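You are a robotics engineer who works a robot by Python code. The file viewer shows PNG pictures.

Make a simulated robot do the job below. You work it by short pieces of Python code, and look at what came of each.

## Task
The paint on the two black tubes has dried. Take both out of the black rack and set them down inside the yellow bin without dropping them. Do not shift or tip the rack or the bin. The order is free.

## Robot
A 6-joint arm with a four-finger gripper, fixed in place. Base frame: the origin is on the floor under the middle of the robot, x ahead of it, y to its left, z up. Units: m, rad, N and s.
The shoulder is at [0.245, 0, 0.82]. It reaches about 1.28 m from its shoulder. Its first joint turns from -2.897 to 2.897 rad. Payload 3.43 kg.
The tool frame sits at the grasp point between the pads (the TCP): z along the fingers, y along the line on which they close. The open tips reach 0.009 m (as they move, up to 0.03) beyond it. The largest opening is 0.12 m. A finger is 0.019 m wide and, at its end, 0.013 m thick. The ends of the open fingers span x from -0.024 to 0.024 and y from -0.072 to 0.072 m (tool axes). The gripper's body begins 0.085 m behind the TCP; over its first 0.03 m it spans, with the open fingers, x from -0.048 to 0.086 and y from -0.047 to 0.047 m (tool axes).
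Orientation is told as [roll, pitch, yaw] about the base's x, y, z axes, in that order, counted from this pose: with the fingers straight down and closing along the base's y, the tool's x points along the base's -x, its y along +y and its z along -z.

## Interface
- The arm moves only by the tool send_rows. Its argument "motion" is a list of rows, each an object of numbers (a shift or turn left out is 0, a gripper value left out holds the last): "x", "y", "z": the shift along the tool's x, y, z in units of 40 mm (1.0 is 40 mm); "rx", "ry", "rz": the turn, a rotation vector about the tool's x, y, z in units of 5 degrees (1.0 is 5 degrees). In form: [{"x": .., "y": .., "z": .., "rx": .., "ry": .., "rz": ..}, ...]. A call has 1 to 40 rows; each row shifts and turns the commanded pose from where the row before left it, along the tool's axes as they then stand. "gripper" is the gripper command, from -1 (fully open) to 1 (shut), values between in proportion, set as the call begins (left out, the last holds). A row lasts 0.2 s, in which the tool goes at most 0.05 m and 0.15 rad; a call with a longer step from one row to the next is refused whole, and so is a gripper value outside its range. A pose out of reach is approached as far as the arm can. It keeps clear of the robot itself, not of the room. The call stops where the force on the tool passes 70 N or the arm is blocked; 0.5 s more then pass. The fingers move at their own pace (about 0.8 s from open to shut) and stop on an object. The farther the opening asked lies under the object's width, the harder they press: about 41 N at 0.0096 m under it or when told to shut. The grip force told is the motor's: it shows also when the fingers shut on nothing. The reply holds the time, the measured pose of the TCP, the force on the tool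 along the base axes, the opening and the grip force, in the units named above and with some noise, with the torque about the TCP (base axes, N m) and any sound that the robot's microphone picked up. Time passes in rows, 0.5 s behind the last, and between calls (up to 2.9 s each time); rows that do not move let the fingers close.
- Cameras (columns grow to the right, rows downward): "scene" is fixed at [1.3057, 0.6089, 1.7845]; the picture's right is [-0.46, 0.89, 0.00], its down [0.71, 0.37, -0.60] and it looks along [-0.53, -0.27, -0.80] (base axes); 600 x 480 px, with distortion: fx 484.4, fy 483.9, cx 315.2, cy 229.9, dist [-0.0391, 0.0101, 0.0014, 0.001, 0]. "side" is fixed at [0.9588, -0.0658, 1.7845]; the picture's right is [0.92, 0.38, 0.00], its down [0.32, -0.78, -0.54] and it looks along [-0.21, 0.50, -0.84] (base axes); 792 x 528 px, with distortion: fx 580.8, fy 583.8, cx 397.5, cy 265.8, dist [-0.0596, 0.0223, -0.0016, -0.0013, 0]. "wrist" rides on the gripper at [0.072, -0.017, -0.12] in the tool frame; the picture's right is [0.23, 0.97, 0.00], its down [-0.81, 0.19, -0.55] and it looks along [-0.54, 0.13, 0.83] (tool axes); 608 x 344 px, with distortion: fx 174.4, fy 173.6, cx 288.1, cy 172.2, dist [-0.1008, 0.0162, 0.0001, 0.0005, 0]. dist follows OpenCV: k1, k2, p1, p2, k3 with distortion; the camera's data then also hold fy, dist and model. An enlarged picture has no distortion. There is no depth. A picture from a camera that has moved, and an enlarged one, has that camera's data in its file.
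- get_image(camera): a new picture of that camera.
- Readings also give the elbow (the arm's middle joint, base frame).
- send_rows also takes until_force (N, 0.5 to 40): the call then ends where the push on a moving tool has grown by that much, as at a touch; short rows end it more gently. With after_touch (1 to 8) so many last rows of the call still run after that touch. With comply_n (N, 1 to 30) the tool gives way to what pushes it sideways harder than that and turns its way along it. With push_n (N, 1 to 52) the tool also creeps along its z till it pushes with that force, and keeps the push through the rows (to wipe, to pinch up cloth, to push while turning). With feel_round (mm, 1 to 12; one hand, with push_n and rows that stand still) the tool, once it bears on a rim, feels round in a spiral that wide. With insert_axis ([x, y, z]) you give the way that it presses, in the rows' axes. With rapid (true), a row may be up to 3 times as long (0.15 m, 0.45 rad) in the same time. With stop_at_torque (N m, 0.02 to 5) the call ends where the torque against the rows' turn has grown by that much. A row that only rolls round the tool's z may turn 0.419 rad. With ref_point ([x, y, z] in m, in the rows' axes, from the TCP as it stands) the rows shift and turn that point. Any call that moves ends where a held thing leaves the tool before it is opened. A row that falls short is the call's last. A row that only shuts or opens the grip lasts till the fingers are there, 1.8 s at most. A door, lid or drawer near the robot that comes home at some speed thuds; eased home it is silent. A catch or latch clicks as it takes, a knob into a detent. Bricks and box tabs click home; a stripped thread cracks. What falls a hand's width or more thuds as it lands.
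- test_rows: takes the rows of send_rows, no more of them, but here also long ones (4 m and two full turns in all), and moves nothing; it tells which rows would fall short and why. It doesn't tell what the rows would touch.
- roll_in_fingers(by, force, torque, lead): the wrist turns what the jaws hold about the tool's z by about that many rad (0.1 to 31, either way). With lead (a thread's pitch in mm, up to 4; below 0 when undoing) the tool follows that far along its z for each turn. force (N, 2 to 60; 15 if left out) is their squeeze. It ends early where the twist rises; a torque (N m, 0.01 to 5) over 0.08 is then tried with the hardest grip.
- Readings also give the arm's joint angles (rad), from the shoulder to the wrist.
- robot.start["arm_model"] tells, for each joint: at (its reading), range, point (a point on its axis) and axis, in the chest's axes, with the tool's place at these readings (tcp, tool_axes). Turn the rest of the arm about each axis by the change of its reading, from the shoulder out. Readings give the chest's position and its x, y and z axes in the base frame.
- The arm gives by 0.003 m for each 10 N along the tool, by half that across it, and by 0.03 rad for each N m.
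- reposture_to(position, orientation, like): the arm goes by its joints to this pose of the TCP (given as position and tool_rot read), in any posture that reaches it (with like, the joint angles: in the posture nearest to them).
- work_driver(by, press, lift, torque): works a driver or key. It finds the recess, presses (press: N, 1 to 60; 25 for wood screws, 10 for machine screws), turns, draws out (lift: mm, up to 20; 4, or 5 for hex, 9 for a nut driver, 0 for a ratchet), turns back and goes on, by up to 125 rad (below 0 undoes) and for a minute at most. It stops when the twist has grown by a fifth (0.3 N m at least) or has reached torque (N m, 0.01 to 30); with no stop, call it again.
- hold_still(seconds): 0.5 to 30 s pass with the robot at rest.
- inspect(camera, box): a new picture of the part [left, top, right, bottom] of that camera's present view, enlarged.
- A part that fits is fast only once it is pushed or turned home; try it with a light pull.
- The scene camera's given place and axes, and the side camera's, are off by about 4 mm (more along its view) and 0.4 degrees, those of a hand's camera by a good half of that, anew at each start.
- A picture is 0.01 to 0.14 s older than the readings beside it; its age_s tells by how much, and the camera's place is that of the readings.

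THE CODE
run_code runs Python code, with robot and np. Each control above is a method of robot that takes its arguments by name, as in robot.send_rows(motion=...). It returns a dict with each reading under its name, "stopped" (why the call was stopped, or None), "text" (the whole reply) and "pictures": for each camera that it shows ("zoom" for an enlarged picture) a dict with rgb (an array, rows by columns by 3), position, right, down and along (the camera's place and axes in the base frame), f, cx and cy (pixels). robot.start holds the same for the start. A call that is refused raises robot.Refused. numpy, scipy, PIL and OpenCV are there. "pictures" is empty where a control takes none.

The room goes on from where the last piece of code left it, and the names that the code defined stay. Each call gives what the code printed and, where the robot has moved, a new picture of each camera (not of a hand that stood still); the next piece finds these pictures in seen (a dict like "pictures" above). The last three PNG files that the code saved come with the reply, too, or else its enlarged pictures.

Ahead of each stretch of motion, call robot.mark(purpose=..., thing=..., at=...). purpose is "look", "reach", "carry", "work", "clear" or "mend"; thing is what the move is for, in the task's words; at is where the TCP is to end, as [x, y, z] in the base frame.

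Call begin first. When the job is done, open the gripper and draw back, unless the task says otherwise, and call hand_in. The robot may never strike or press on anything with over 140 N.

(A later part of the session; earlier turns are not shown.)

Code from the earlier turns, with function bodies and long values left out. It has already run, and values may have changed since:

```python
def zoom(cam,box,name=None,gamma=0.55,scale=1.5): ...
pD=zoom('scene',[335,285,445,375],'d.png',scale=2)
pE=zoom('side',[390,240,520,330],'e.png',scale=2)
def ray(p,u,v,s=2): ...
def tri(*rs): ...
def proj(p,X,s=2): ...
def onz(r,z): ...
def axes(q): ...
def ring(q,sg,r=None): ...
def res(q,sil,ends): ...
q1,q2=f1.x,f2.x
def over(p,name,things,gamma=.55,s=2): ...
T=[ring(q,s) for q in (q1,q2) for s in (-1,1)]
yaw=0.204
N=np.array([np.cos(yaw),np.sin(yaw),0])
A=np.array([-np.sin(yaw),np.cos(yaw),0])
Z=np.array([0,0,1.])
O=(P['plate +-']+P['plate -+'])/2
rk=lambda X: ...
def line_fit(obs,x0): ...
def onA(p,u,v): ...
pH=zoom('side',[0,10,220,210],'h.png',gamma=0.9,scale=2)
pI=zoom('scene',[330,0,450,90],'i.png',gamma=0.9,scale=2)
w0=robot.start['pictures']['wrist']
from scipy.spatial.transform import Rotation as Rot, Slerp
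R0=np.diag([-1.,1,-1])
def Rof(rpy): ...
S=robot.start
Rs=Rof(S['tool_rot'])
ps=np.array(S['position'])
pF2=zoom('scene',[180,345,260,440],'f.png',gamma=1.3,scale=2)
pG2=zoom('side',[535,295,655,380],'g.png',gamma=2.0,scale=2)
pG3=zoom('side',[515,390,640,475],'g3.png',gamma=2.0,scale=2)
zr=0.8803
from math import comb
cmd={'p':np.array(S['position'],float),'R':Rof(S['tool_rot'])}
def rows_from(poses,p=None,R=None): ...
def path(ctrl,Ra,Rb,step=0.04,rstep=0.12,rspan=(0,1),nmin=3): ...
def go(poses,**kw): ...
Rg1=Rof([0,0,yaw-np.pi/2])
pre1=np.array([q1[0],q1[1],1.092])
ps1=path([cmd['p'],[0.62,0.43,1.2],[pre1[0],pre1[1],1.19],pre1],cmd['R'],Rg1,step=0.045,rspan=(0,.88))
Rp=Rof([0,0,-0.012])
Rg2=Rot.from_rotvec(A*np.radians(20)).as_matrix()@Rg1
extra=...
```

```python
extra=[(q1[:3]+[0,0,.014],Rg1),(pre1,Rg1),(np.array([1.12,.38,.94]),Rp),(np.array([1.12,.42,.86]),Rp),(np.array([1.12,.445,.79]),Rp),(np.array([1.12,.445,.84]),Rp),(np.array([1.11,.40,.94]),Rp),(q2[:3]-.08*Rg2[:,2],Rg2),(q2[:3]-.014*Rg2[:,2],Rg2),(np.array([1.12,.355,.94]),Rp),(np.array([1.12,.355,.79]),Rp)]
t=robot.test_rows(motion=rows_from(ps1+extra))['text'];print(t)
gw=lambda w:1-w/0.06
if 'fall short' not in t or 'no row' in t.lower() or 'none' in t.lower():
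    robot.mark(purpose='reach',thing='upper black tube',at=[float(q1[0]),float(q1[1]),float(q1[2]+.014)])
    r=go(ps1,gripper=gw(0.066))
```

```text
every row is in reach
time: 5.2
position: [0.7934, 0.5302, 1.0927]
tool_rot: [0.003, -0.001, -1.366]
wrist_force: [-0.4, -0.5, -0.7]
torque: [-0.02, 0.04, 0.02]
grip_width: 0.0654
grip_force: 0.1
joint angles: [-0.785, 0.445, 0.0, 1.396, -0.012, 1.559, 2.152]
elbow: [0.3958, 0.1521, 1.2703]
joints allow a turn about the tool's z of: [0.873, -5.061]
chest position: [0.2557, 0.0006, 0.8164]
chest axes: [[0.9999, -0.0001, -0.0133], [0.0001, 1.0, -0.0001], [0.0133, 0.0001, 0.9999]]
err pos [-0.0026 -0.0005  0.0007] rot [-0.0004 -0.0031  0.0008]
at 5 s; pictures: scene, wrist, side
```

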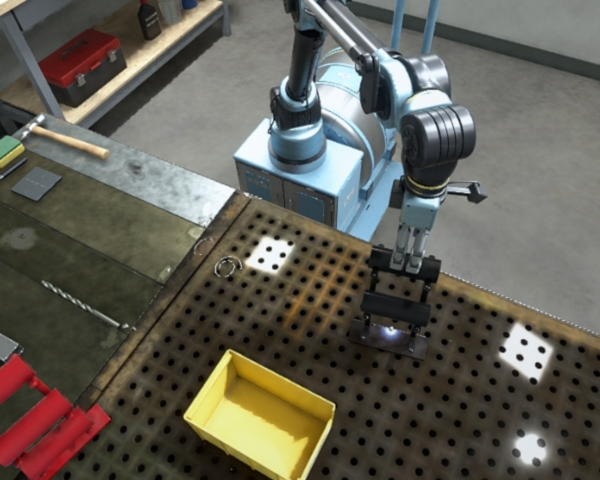

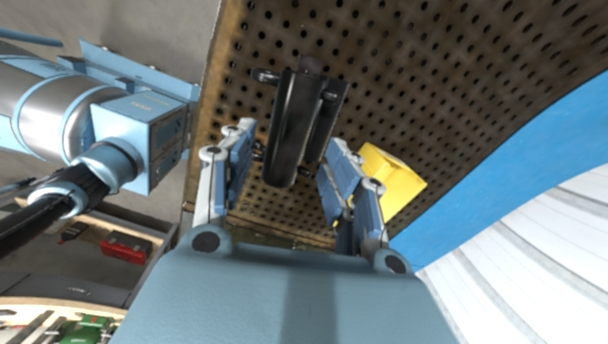

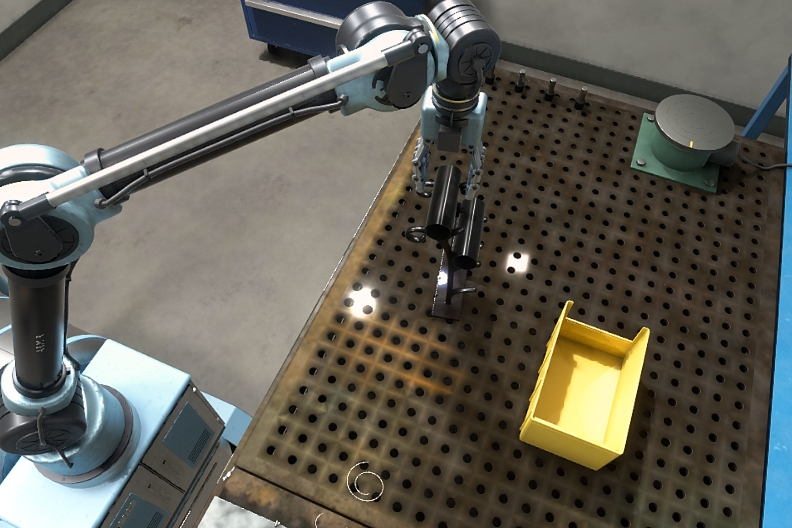

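```python
pt=np.array(r['position']);Rt=Rof(r['tool_rot'])
def fing(pt,Rt,w):
    out=[]
    ym=w/2+0.013;zm=-0.092+np.sqrt(.0543**2-(ym-.031)**2)
    for sx in (-1,1):
        for sy in (-1,1):
            for y,z in ((.031,-.092),(ym,zm),(ym-.0005,zm+.034)):
                out.append(pt+Rt@np.array([sx*.0255,sy*y,z]))
    for sy in (-1,1):
        out.append(np.array([pt+Rt@np.array([x,sy*w/2,zm+z]) for x,z in ((-.024,.038),(-.024,.065),(.024,.065),(.024,.038),(-.024,.038))]))
    return out
pS=zoom('side',[395,110,515,245]);over(pS,'a.png',T+fing(pt,Rt,r['grip_width']))
pSc=zoom('scene',[355,190,475,290]);over(pSc,'b.png',T+fing(pt,Rt,r['grip_width']))
pWr=zoom('wrist',[190,55,400,225]);over(pWr,'c.png',T+fing(pt,Rt,r['grip_width']))
print(Rt.T@(pWr['position']-pt))
```

```text
[ 0.072  -0.0176 -0.1201]
at 5 s; pictures: a.png, b.png, c.png
```

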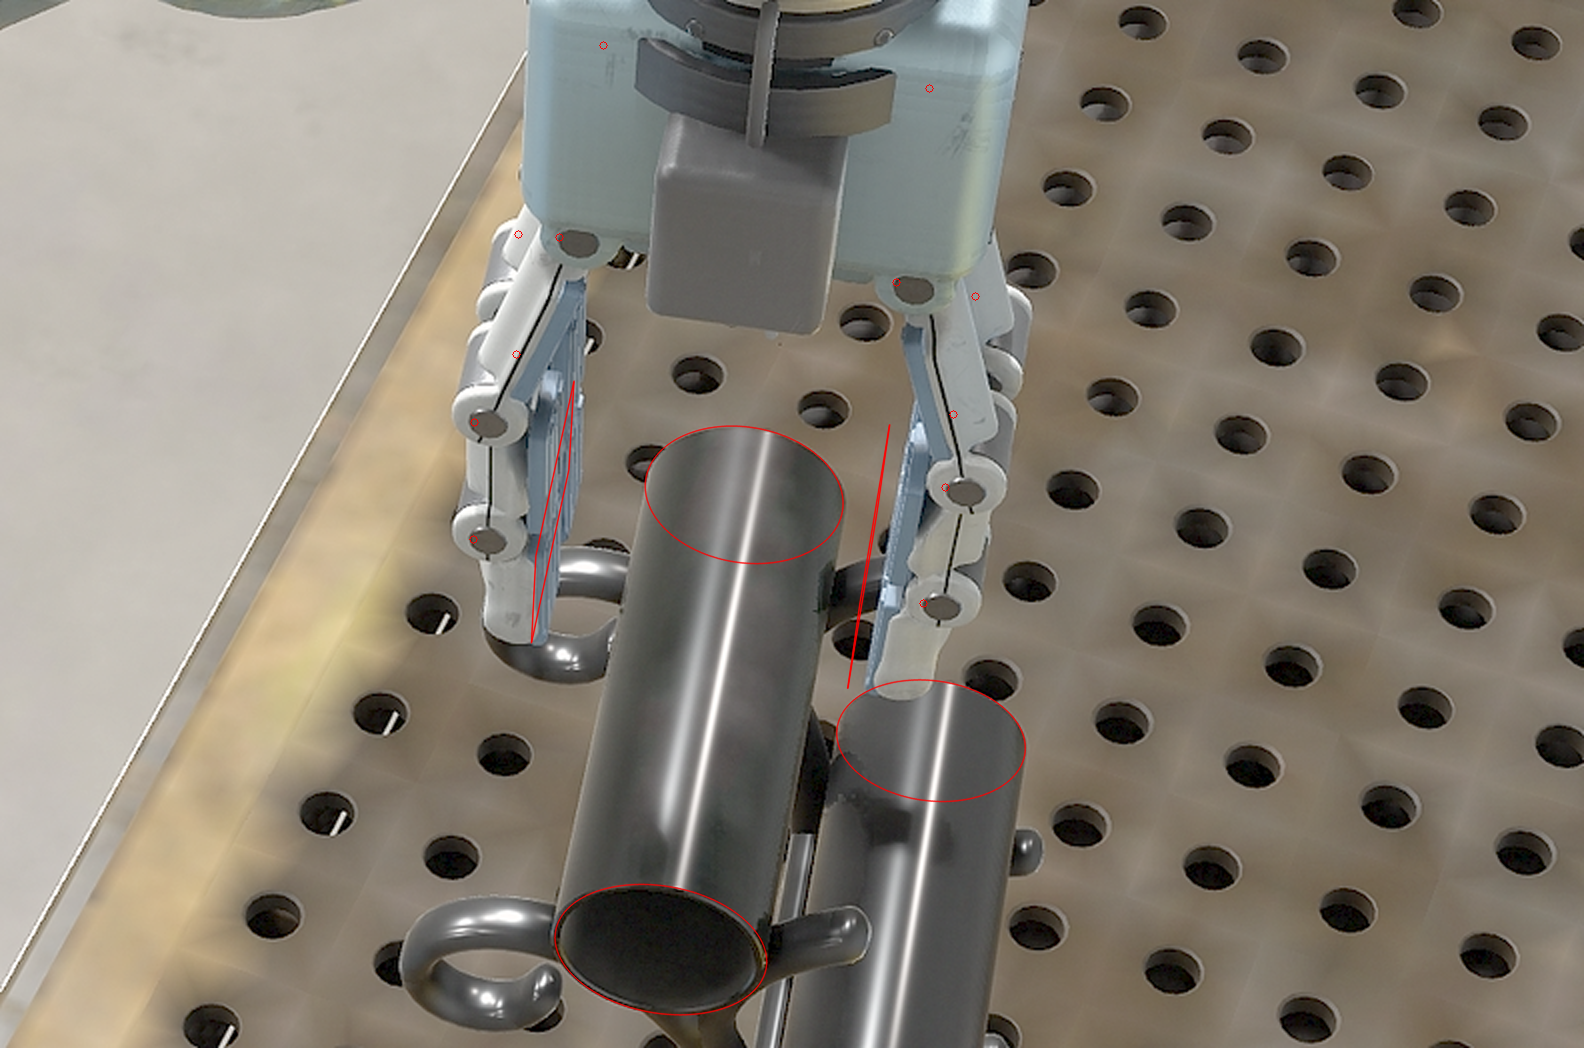

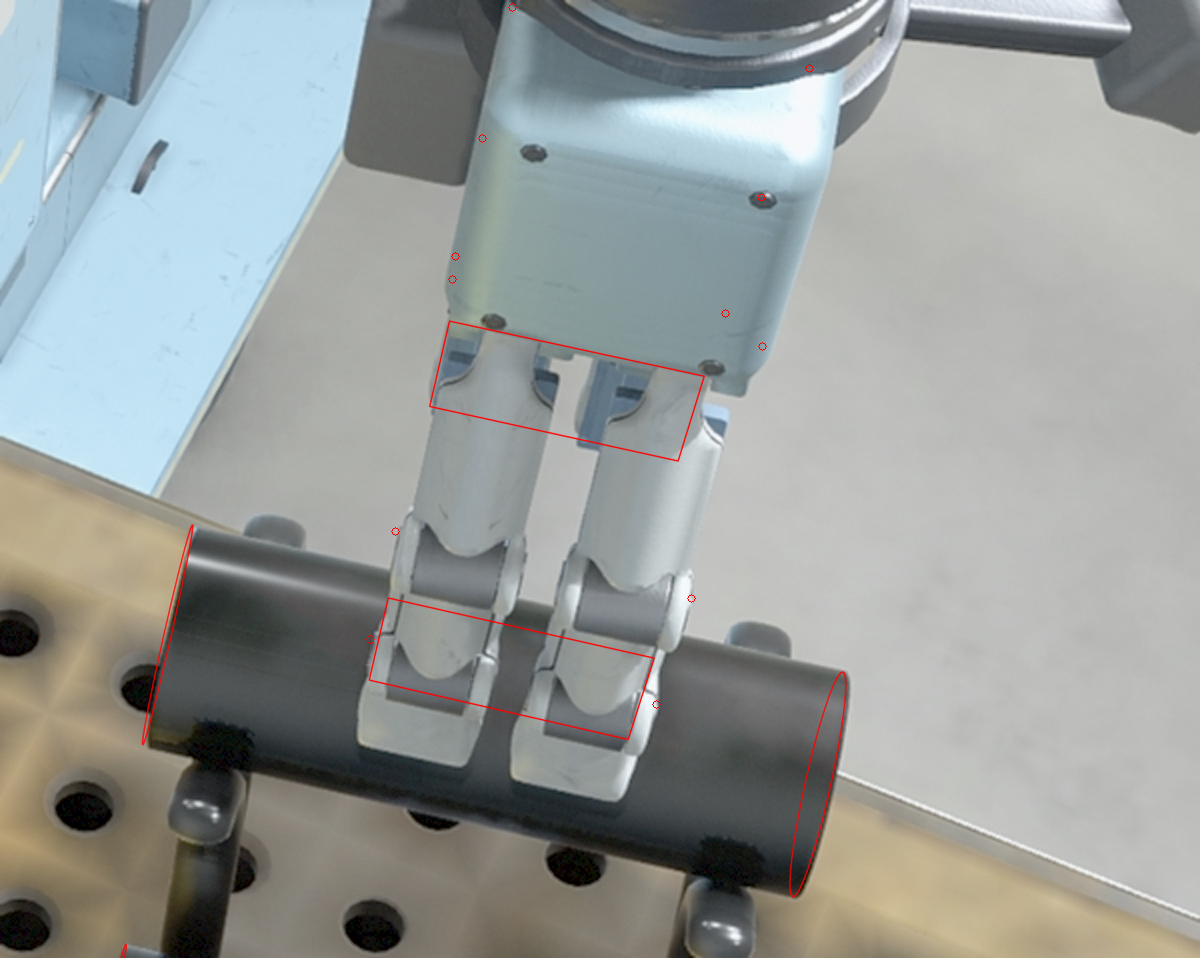

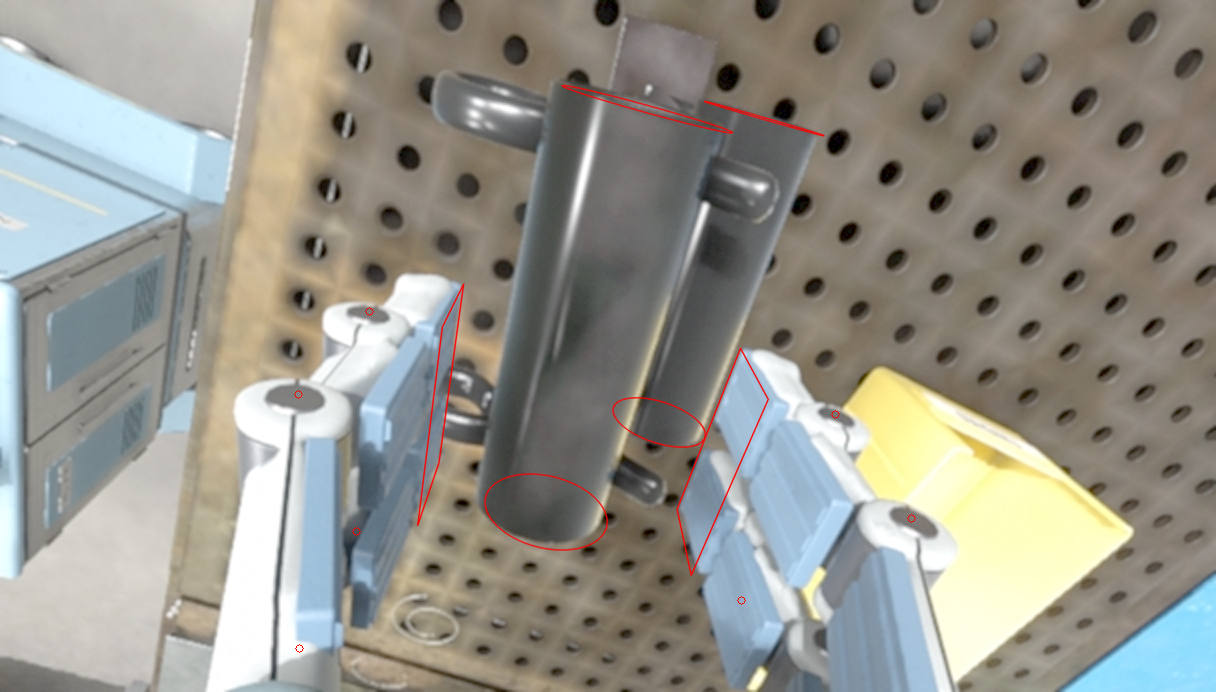

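```python
g1=cmd['p'].copy();g1[2]=1.0355;g1-=0.0002*N
r=go(path([cmd['p'],g1],cmd['R'],Rg1,step=0.018))
pt=np.array(r['position']);Rt=Rof(r['tool_rot'])
off=-0.0028*N
e=Rt.T@(q1[:3]+off-pt);print('tube in tool',e)
if abs(e[1])<0.001 and not r['stopped']:
    r=go([(cmd['p'],cmd['R'])],gripper=gw(0.032))
pS=zoom('side',[395,125,515,260]);over(pS,'a.png',T)
pWr=zoom('wrist',[170,20,410,240],'c.png',scale=2)
```

```text
time: 6.8
position: [0.7946, 0.532, 1.0356]
tool_rot: [0.003, -0.001, -1.366]
wrist_force: [-0.1, -0.1, -0.5]
torque: [0.0, 0.02, -0.02]
grip_width: 0.0654
grip_force: 0.0
joint angles: [-0.785, 0.435, 0.0, 1.527, -0.012, 1.559, 2.152]
elbow: [0.3939, 0.148, 1.274]
joints allow a turn about the tool's z of: [0.873, -5.061]
chest position: [0.2557, 0.0006, 0.8164]
chest axes: [[0.9999, -0.0001, -0.0134], [0.0001, 1.0, -0.0001], [0.0134, 0.0001, 0.9999]]
err pos [-0.0012  0.0014  0.0001] rot [-0.0004 -0.0031  0.0008]
tube in tool [-0.0016 -0.0017  0.013 ]
at 7 s; pictures: scene, wrist, side, a.png, c.png
```

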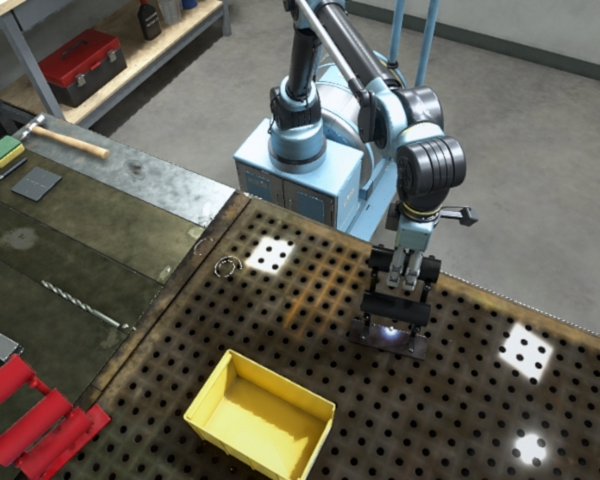

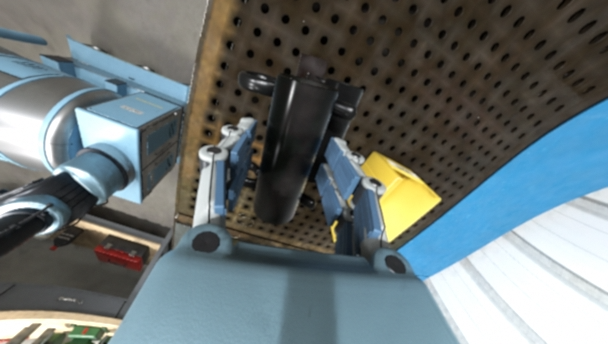

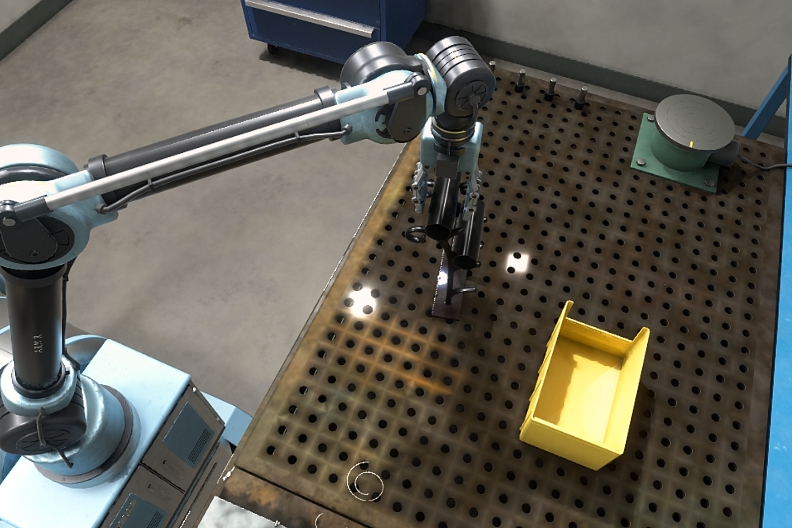

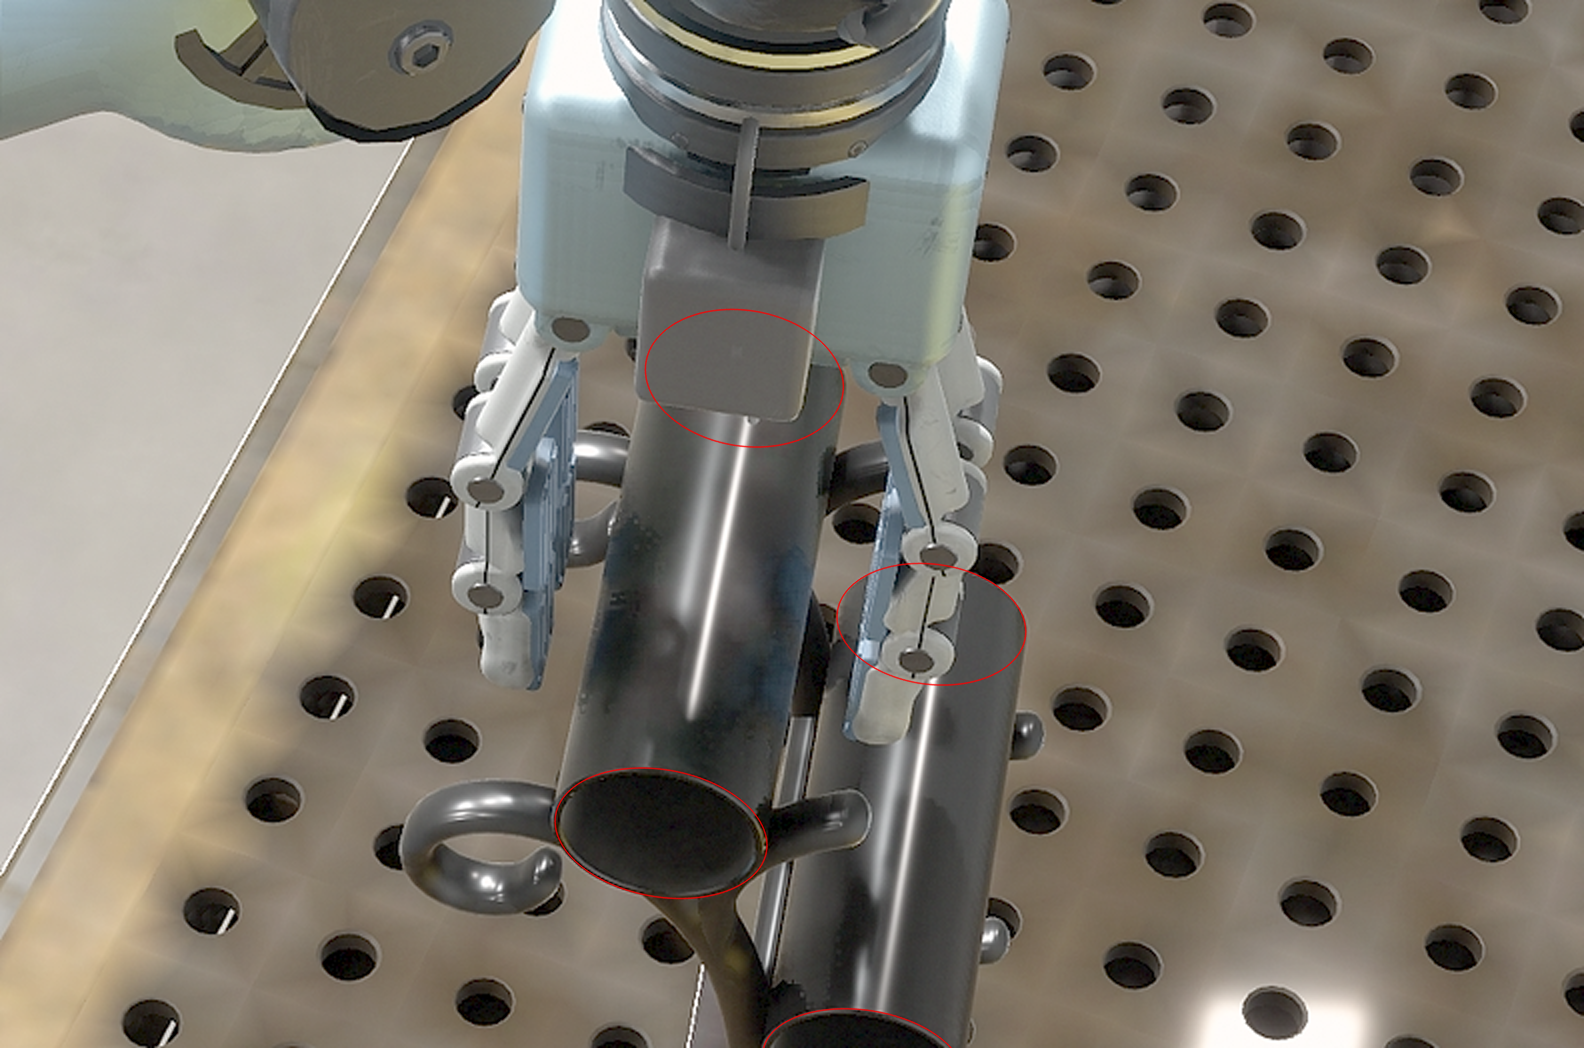

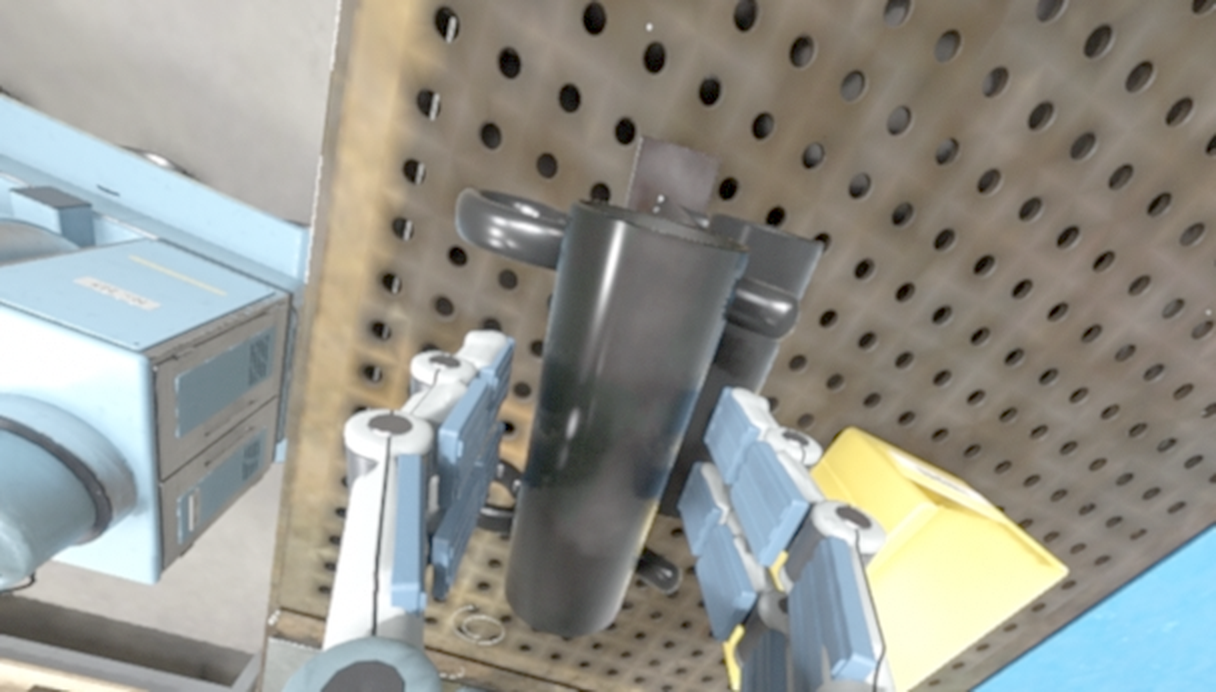

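```python
r=go([(cmd['p']-0.0018*N-0.0008*A,Rg1)],gripper=gw(0.052))
pt=np.array(r['position']);Rt=Rof(r['tool_rot']);e=Rt.T@(q1[:3]+off-pt);print('tube in tool',e)
if abs(e[1])<0.0013:
    r=go([(cmd['p'],cmd['R'])],gripper=gw(0.032))
pS=zoom('side',[395,125,515,260]);over(pS,'a.png',T)
pWr=zoom('wrist',[170,20,410,240],'c.png',scale=2)
```

```text
time: 7.4
position: [0.7928, 0.5289, 1.0371]
tool_rot: [0.001, 0.0, -1.366]
wrist_force: [0.0, 0.3, 0.9]
torque: [0.0, 0.0, 0.03]
grip_width: 0.0516
grip_force: 0.0
joint angles: [-0.785, 0.431, 0.0, 1.531, -0.012, 1.56, 2.152]
elbow: [0.3936, 0.1482, 1.2743]
joints allow a turn about the tool's z of: [0.873, -5.061]
chest position: [0.2557, 0.0006, 0.8164]
chest axes: [[0.9999, -0.0001, -0.0133], [0.0001, 1.0, -0.0001], [0.0133, 0.0001, 0.9999]]
err pos [-0.0014 -0.0006  0.0016] rot [ 0.0002 -0.001   0.0008]
tube in tool [0.0011 0.0007 0.0145]
time: 8.0
position: [0.7933, 0.53, 1.0381]
tool_rot: [0.001, 0.0, -1.366]
wrist_force: [2.1, 0.2, 0.2]
mean force: [0.61, 0.05, 0.28]
torque: [-0.01, -0.04, 0.01]
grip_width: 0.0445
grip_force: 40.8
joint angles: [-0.785, 0.431, 0.0, 1.527, -0.01, 1.56, 2.152]
elbow: [0.3936, 0.1482, 1.2743]
joints allow a turn about the tool's z of: [0.873, -5.061]
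chest position: [0.2558, 0.0006, 0.8164]
chest axes: [[0.9999, -0.0001, -0.0134], [0.0001, 1.0, -0.0001], [0.0134, 0.0001, 0.9999]]
err pos [-0.0009  0.0005  0.0026] rot [ 0.0002 -0.001   0.0008]
at 8 s; pictures: scene, wrist, side, a.png, c.png
```

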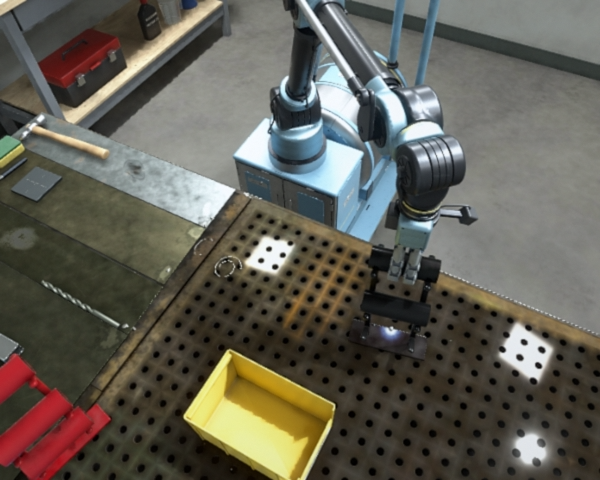

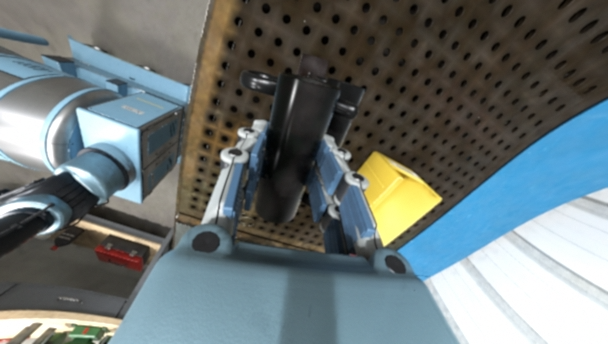

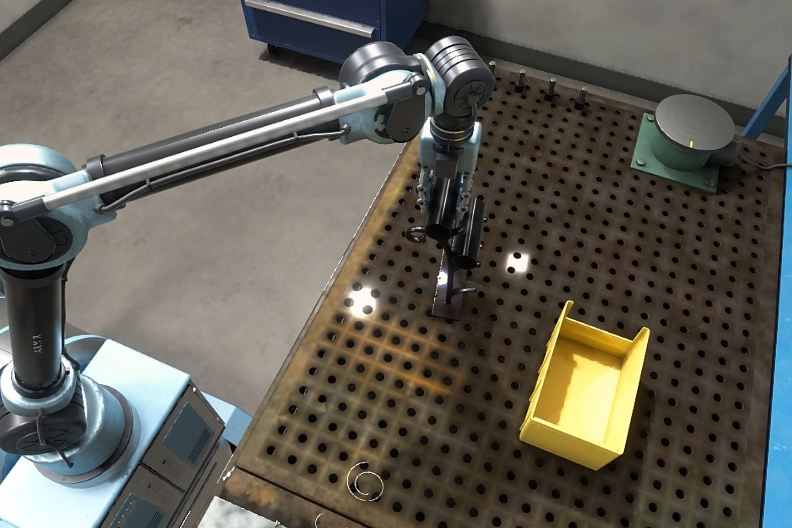

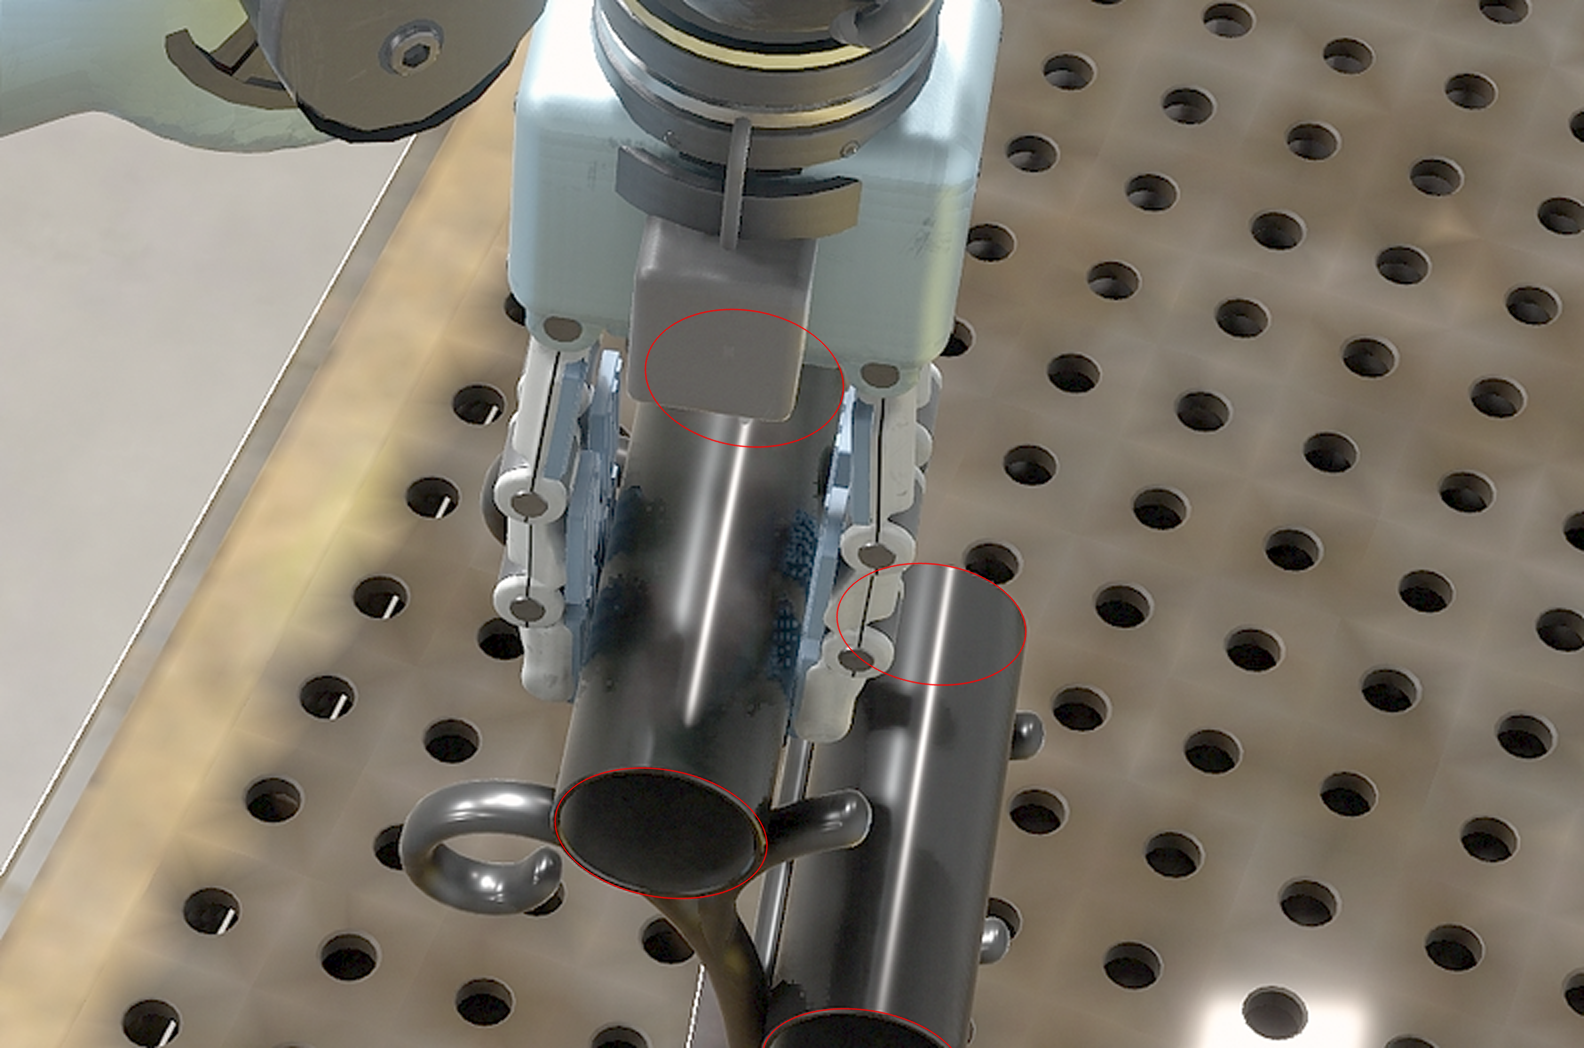

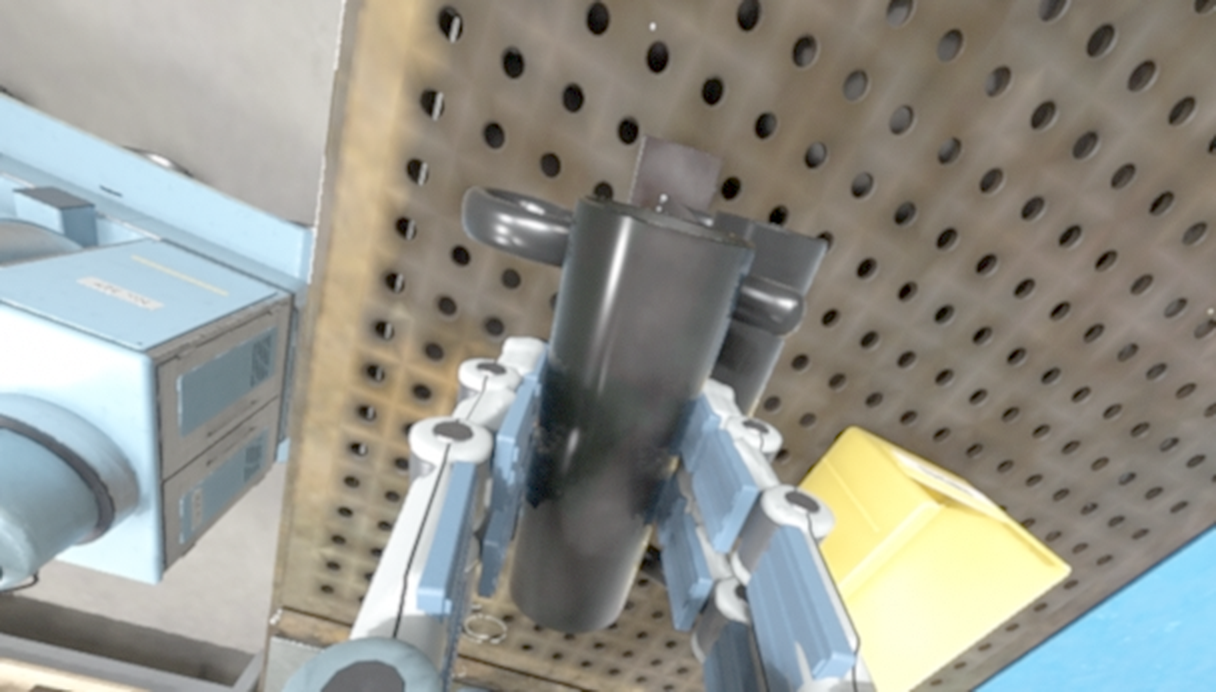

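```python
def poly(pts,n=12):
    pts=np.array(pts);return np.vstack([np.linspace(pts[i],pts[i+1],n) for i in range(len(pts)-1)])
prof=np.vstack([poly([(0,.76),(-.0028,.8665),(-.0064,.9086),(-.0109,.9392),(-.0187,.9646),(-.0318,.9853),(-.0559,1.0044),(-.0703,1.003),(-.0861,.981),(-.0695,.97)]),poly([(-.0187,.9646),(-.0184,.9812),(-.0102,1.0079),(.0059,1.0195)]),poly([(.0022,.8885),(.022,.9135),(.044,.9232)]),poly([(.0057,.8004),(.0239,.8223),(.0462,.833)])])
rackpts=np.array([O+n*N+(s*.0503-.03*(z-.76))*A+z*Z for n,z in prof for s in (-1,1)])+off
barpts=np.array([O-.009*N+a*A+.9213*Z for a in np.linspace(-.055,.045,30)])+off
boff=np.array([-.003,0,0])
rimpts=poly([(1.047,.283,.8803),(1.1935,.282,.8803),(1.195,.516,.8803),(1.047,.517,.8803),(1.0455,.283,.8803)],60)+boff
def d_tube(p,R,pts):
    X=(pts-p)@R-np.array([0,0,.0145])
    dx=np.abs(X[:,0])-.064;dr=np.hypot(X[:,1],X[:,2])-.0223
    return (np.hypot(np.maximum(dx,0),np.maximum(dr,0))+np.minimum(np.maximum(dx,dr),0)).min()
def d_hand(p,R,pts,w):
    X=(pts-p)@R;X[:,1]=np.abs(X[:,1]);best=9
    for lo,hi in (((-.026,w/2,-.012),(.026,w/2+.014,.03)),((-.026,w/2,-.09),(.026,w/2+.021,.003)),((-.05,0,-.2),(.086,.047,-.085))):
        best=min(best,np.linalg.norm(np.maximum(np.maximum(np.array(lo)-X,X-np.array(hi)),0),axis=1).min())
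    return best
def report(ps_,w,tube=True):
    for p,R in ps_:
        wr=np.linalg.norm(p-.243*R[:,2]-[.245,0,.82])
        print(p,'tube-rack %.3f tube-rim %.3f'%(d_tube(p,R,rackpts)-.0055,d_tube(p,R,rimpts)) if tube else '','hand-rack %.3f bar %.3f rim %.3f reach %.3f'%(d_hand(p,R,rackpts,w)-.0055,d_hand(p,R,barpts,w)-.003,d_hand(p,R,rimpts,w),wr))
p0=cmd['p'];h1=np.array([1.117,.385,.932])
ps2=path([p0,p0+[0,0,.09],p0+[-.01,0,.12],[1.05,.39,1.04],h1],cmd['R'],Rp,step=0.04,rspan=(.12,.93))
report(ps2,.045);print(robot.test_rows(motion=rows_from(ps2))['text'])
```

```text
[0.7942 0.5295 1.0414] tube-rack 0.001 tube-rim 0.256 hand-rack 0.017 bar 0.087 rim 0.246 reach 0.893
[0.7942 0.5294 1.0556] tube-rack 0.012 tube-rim 0.264 hand-rack 0.018 bar 0.101 rim 0.254 reach 0.901
[0.7959 0.5281 1.0782] tube-rack 0.029 tube-rim 0.276 hand-rack 0.030 bar 0.124 rim 0.267 reach 0.913
[0.8064 0.5218 1.0995] tube-rack 0.043 tube-rim 0.281 hand-rack 0.046 bar 0.146 rim 0.273 reach 0.928
[0.8272 0.5103 1.1065] tube-rack 0.045 tube-rim 0.268 hand-rack 0.054 bar 0.153 rim 0.262 reach 0.938
[0.8493 0.4986 1.1044] tube-rack 0.044 tube-rim 0.249 hand-rack 0.051 bar 0.150 rim 0.246 reach 0.944
[0.8711 0.4873 1.0988] tube-rack 0.042 tube-rim 0.228 hand-rack 0.044 bar 0.144 rim 0.228 reach 0.950
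[0.8925 0.4765 1.0912] tube-rack 0.040 tube-rim 0.207 hand-rack 0.038 bar 0.139 rim 0.210 reach 0.954
[0.9137 0.4661 1.0823] tube-rack 0.037 tube-rim 0.187 hand-rack 0.044 bar 0.137 rim 0.192 reach 0.959
[0.9345 0.456  1.0724] tube-rack 0.038 tube-rim 0.167 hand-rack 0.062 bar 0.140 rim 0.175 reach 0.964
[0.9551 0.4463 1.0618] tube-rack 0.052 tube-rim 0.149 hand-rack 0.085 bar 0.147 rim 0.158 reach 0.969
[0.9755 0.4369 1.0504] tube-rack 0.073 tube-rim 0.134 hand-rack 0.110 bar 0.159 rim 0.143 reach 0.974
[0.9956 0.4278 1.0383] tube-rack 0.096 tube-rim 0.121 hand-rack 0.125 bar 0.173 rim 0.128 reach 0.979
[1.0155 0.4191 1.0255] tube-rack 0.111 tube-rim 0.108 hand-rack 0.131 bar 0.190 rim 0.115 reach 0.985
[1.035  0.411  1.0118] tube-rack 0.123 tube-rim 0.095 hand-rack 0.139 bar 0.202 rim 0.102 reach 0.991
[1.0541 0.4034 0.9973] tube-rack 0.137 tube-rim 0.080 hand-rack 0.147 bar 0.216 rim 0.087 reach 0.997
[1.0727 0.3965 0.9818] tube-rack 0.152 tube-rim 0.065 hand-rack 0.157 bar 0.221 rim 0.071 reach 1.003
[1.0905 0.3907 0.9649] tube-rack 0.168 tube-rim 0.048 hand-rack 0.169 bar 0.224 rim 0.058 reach 1.009
[1.1053 0.3868 0.9483] tube-rack 0.182 tube-rim 0.031 hand-rack 0.182 bar 0.228 rim 0.052 reach 1.014
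[1.1138 0.3853 0.9369] tube-rack 0.190 tube-rim 0.021 hand-rack 0.186 bar 0.230 rim 0.052 reach 1.016
[1.117 0.385 0.932] tube-rack 0.193 tube-rim 0.018 hand-rack 0.187 bar 0.231 rim 0.052 reach 1.017
every row is in reach
at 8 s; pictures: scene, wrist, side
```

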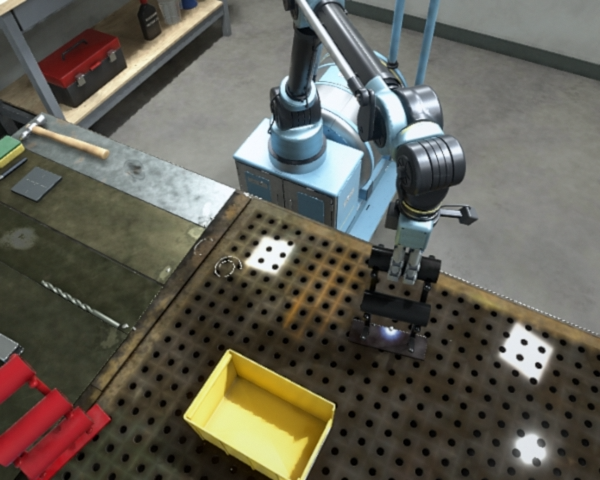

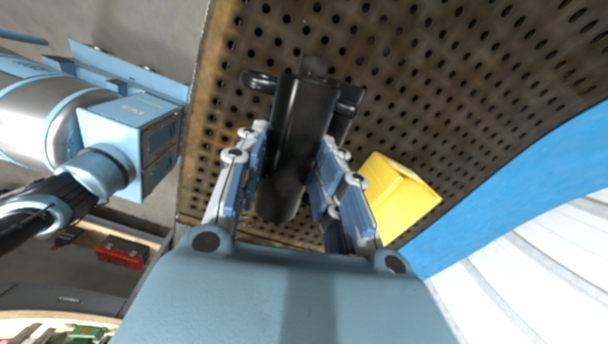

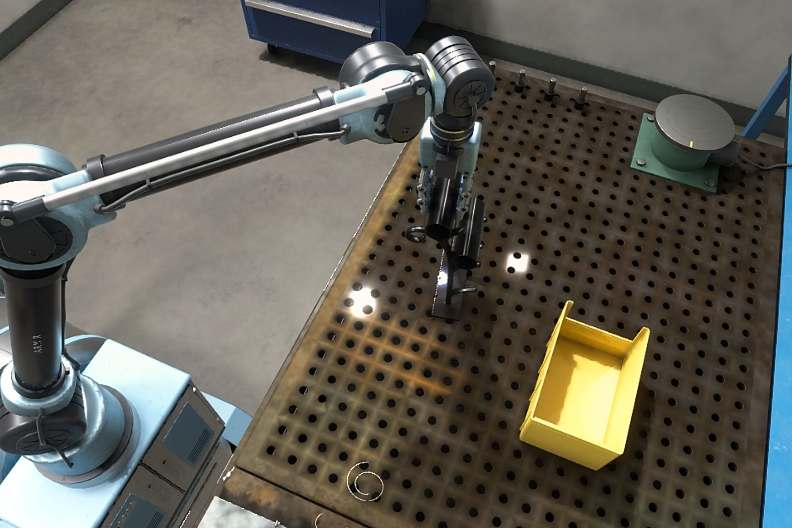

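```python
robot.mark(purpose='carry',thing='upper black tube',at=[1.117,.443,.795])
r=go(ps2)
pS=zoom('side',[500,290,690,470],'a.png',gamma=1,scale=2)
pSc=zoom('scene',[170,320,350,480],'b.png',gamma=.8,scale=2)
pWr=zoom('wrist',[130,20,470,260],'c.png',gamma=.9,scale=2)
```

```text
time: 12.7
position: [1.116, 0.3865, 0.9343]
tool_rot: [0.004, -0.007, -0.015]
wrist_force: [0.2, 0.2, -3.0]
torque: [-0.01, 0.01, 0.03]
grip_width: 0.0445
grip_force: 41.2
joint angles: [-0.424, 0.934, 0.0, 1.398, -0.005, 1.553, 0.436]
elbow: [0.6093, 0.1637, 1.1165]
joints allow a turn about the tool's z of: [2.443, -3.316]
chest position: [0.2559, 0.0007, 0.8164]
chest axes: [[0.9999, -0.0001, -0.0136], [0.0001, 1.0, -0.0001], [0.0136, 0.0001, 0.9999]]
err pos [-0.001   0.0015  0.0023] rot [ 0.0039 -0.0071 -0.003 ]
at 13 s; pictures: scene, wrist, side, a.png, b.png, c.png
```

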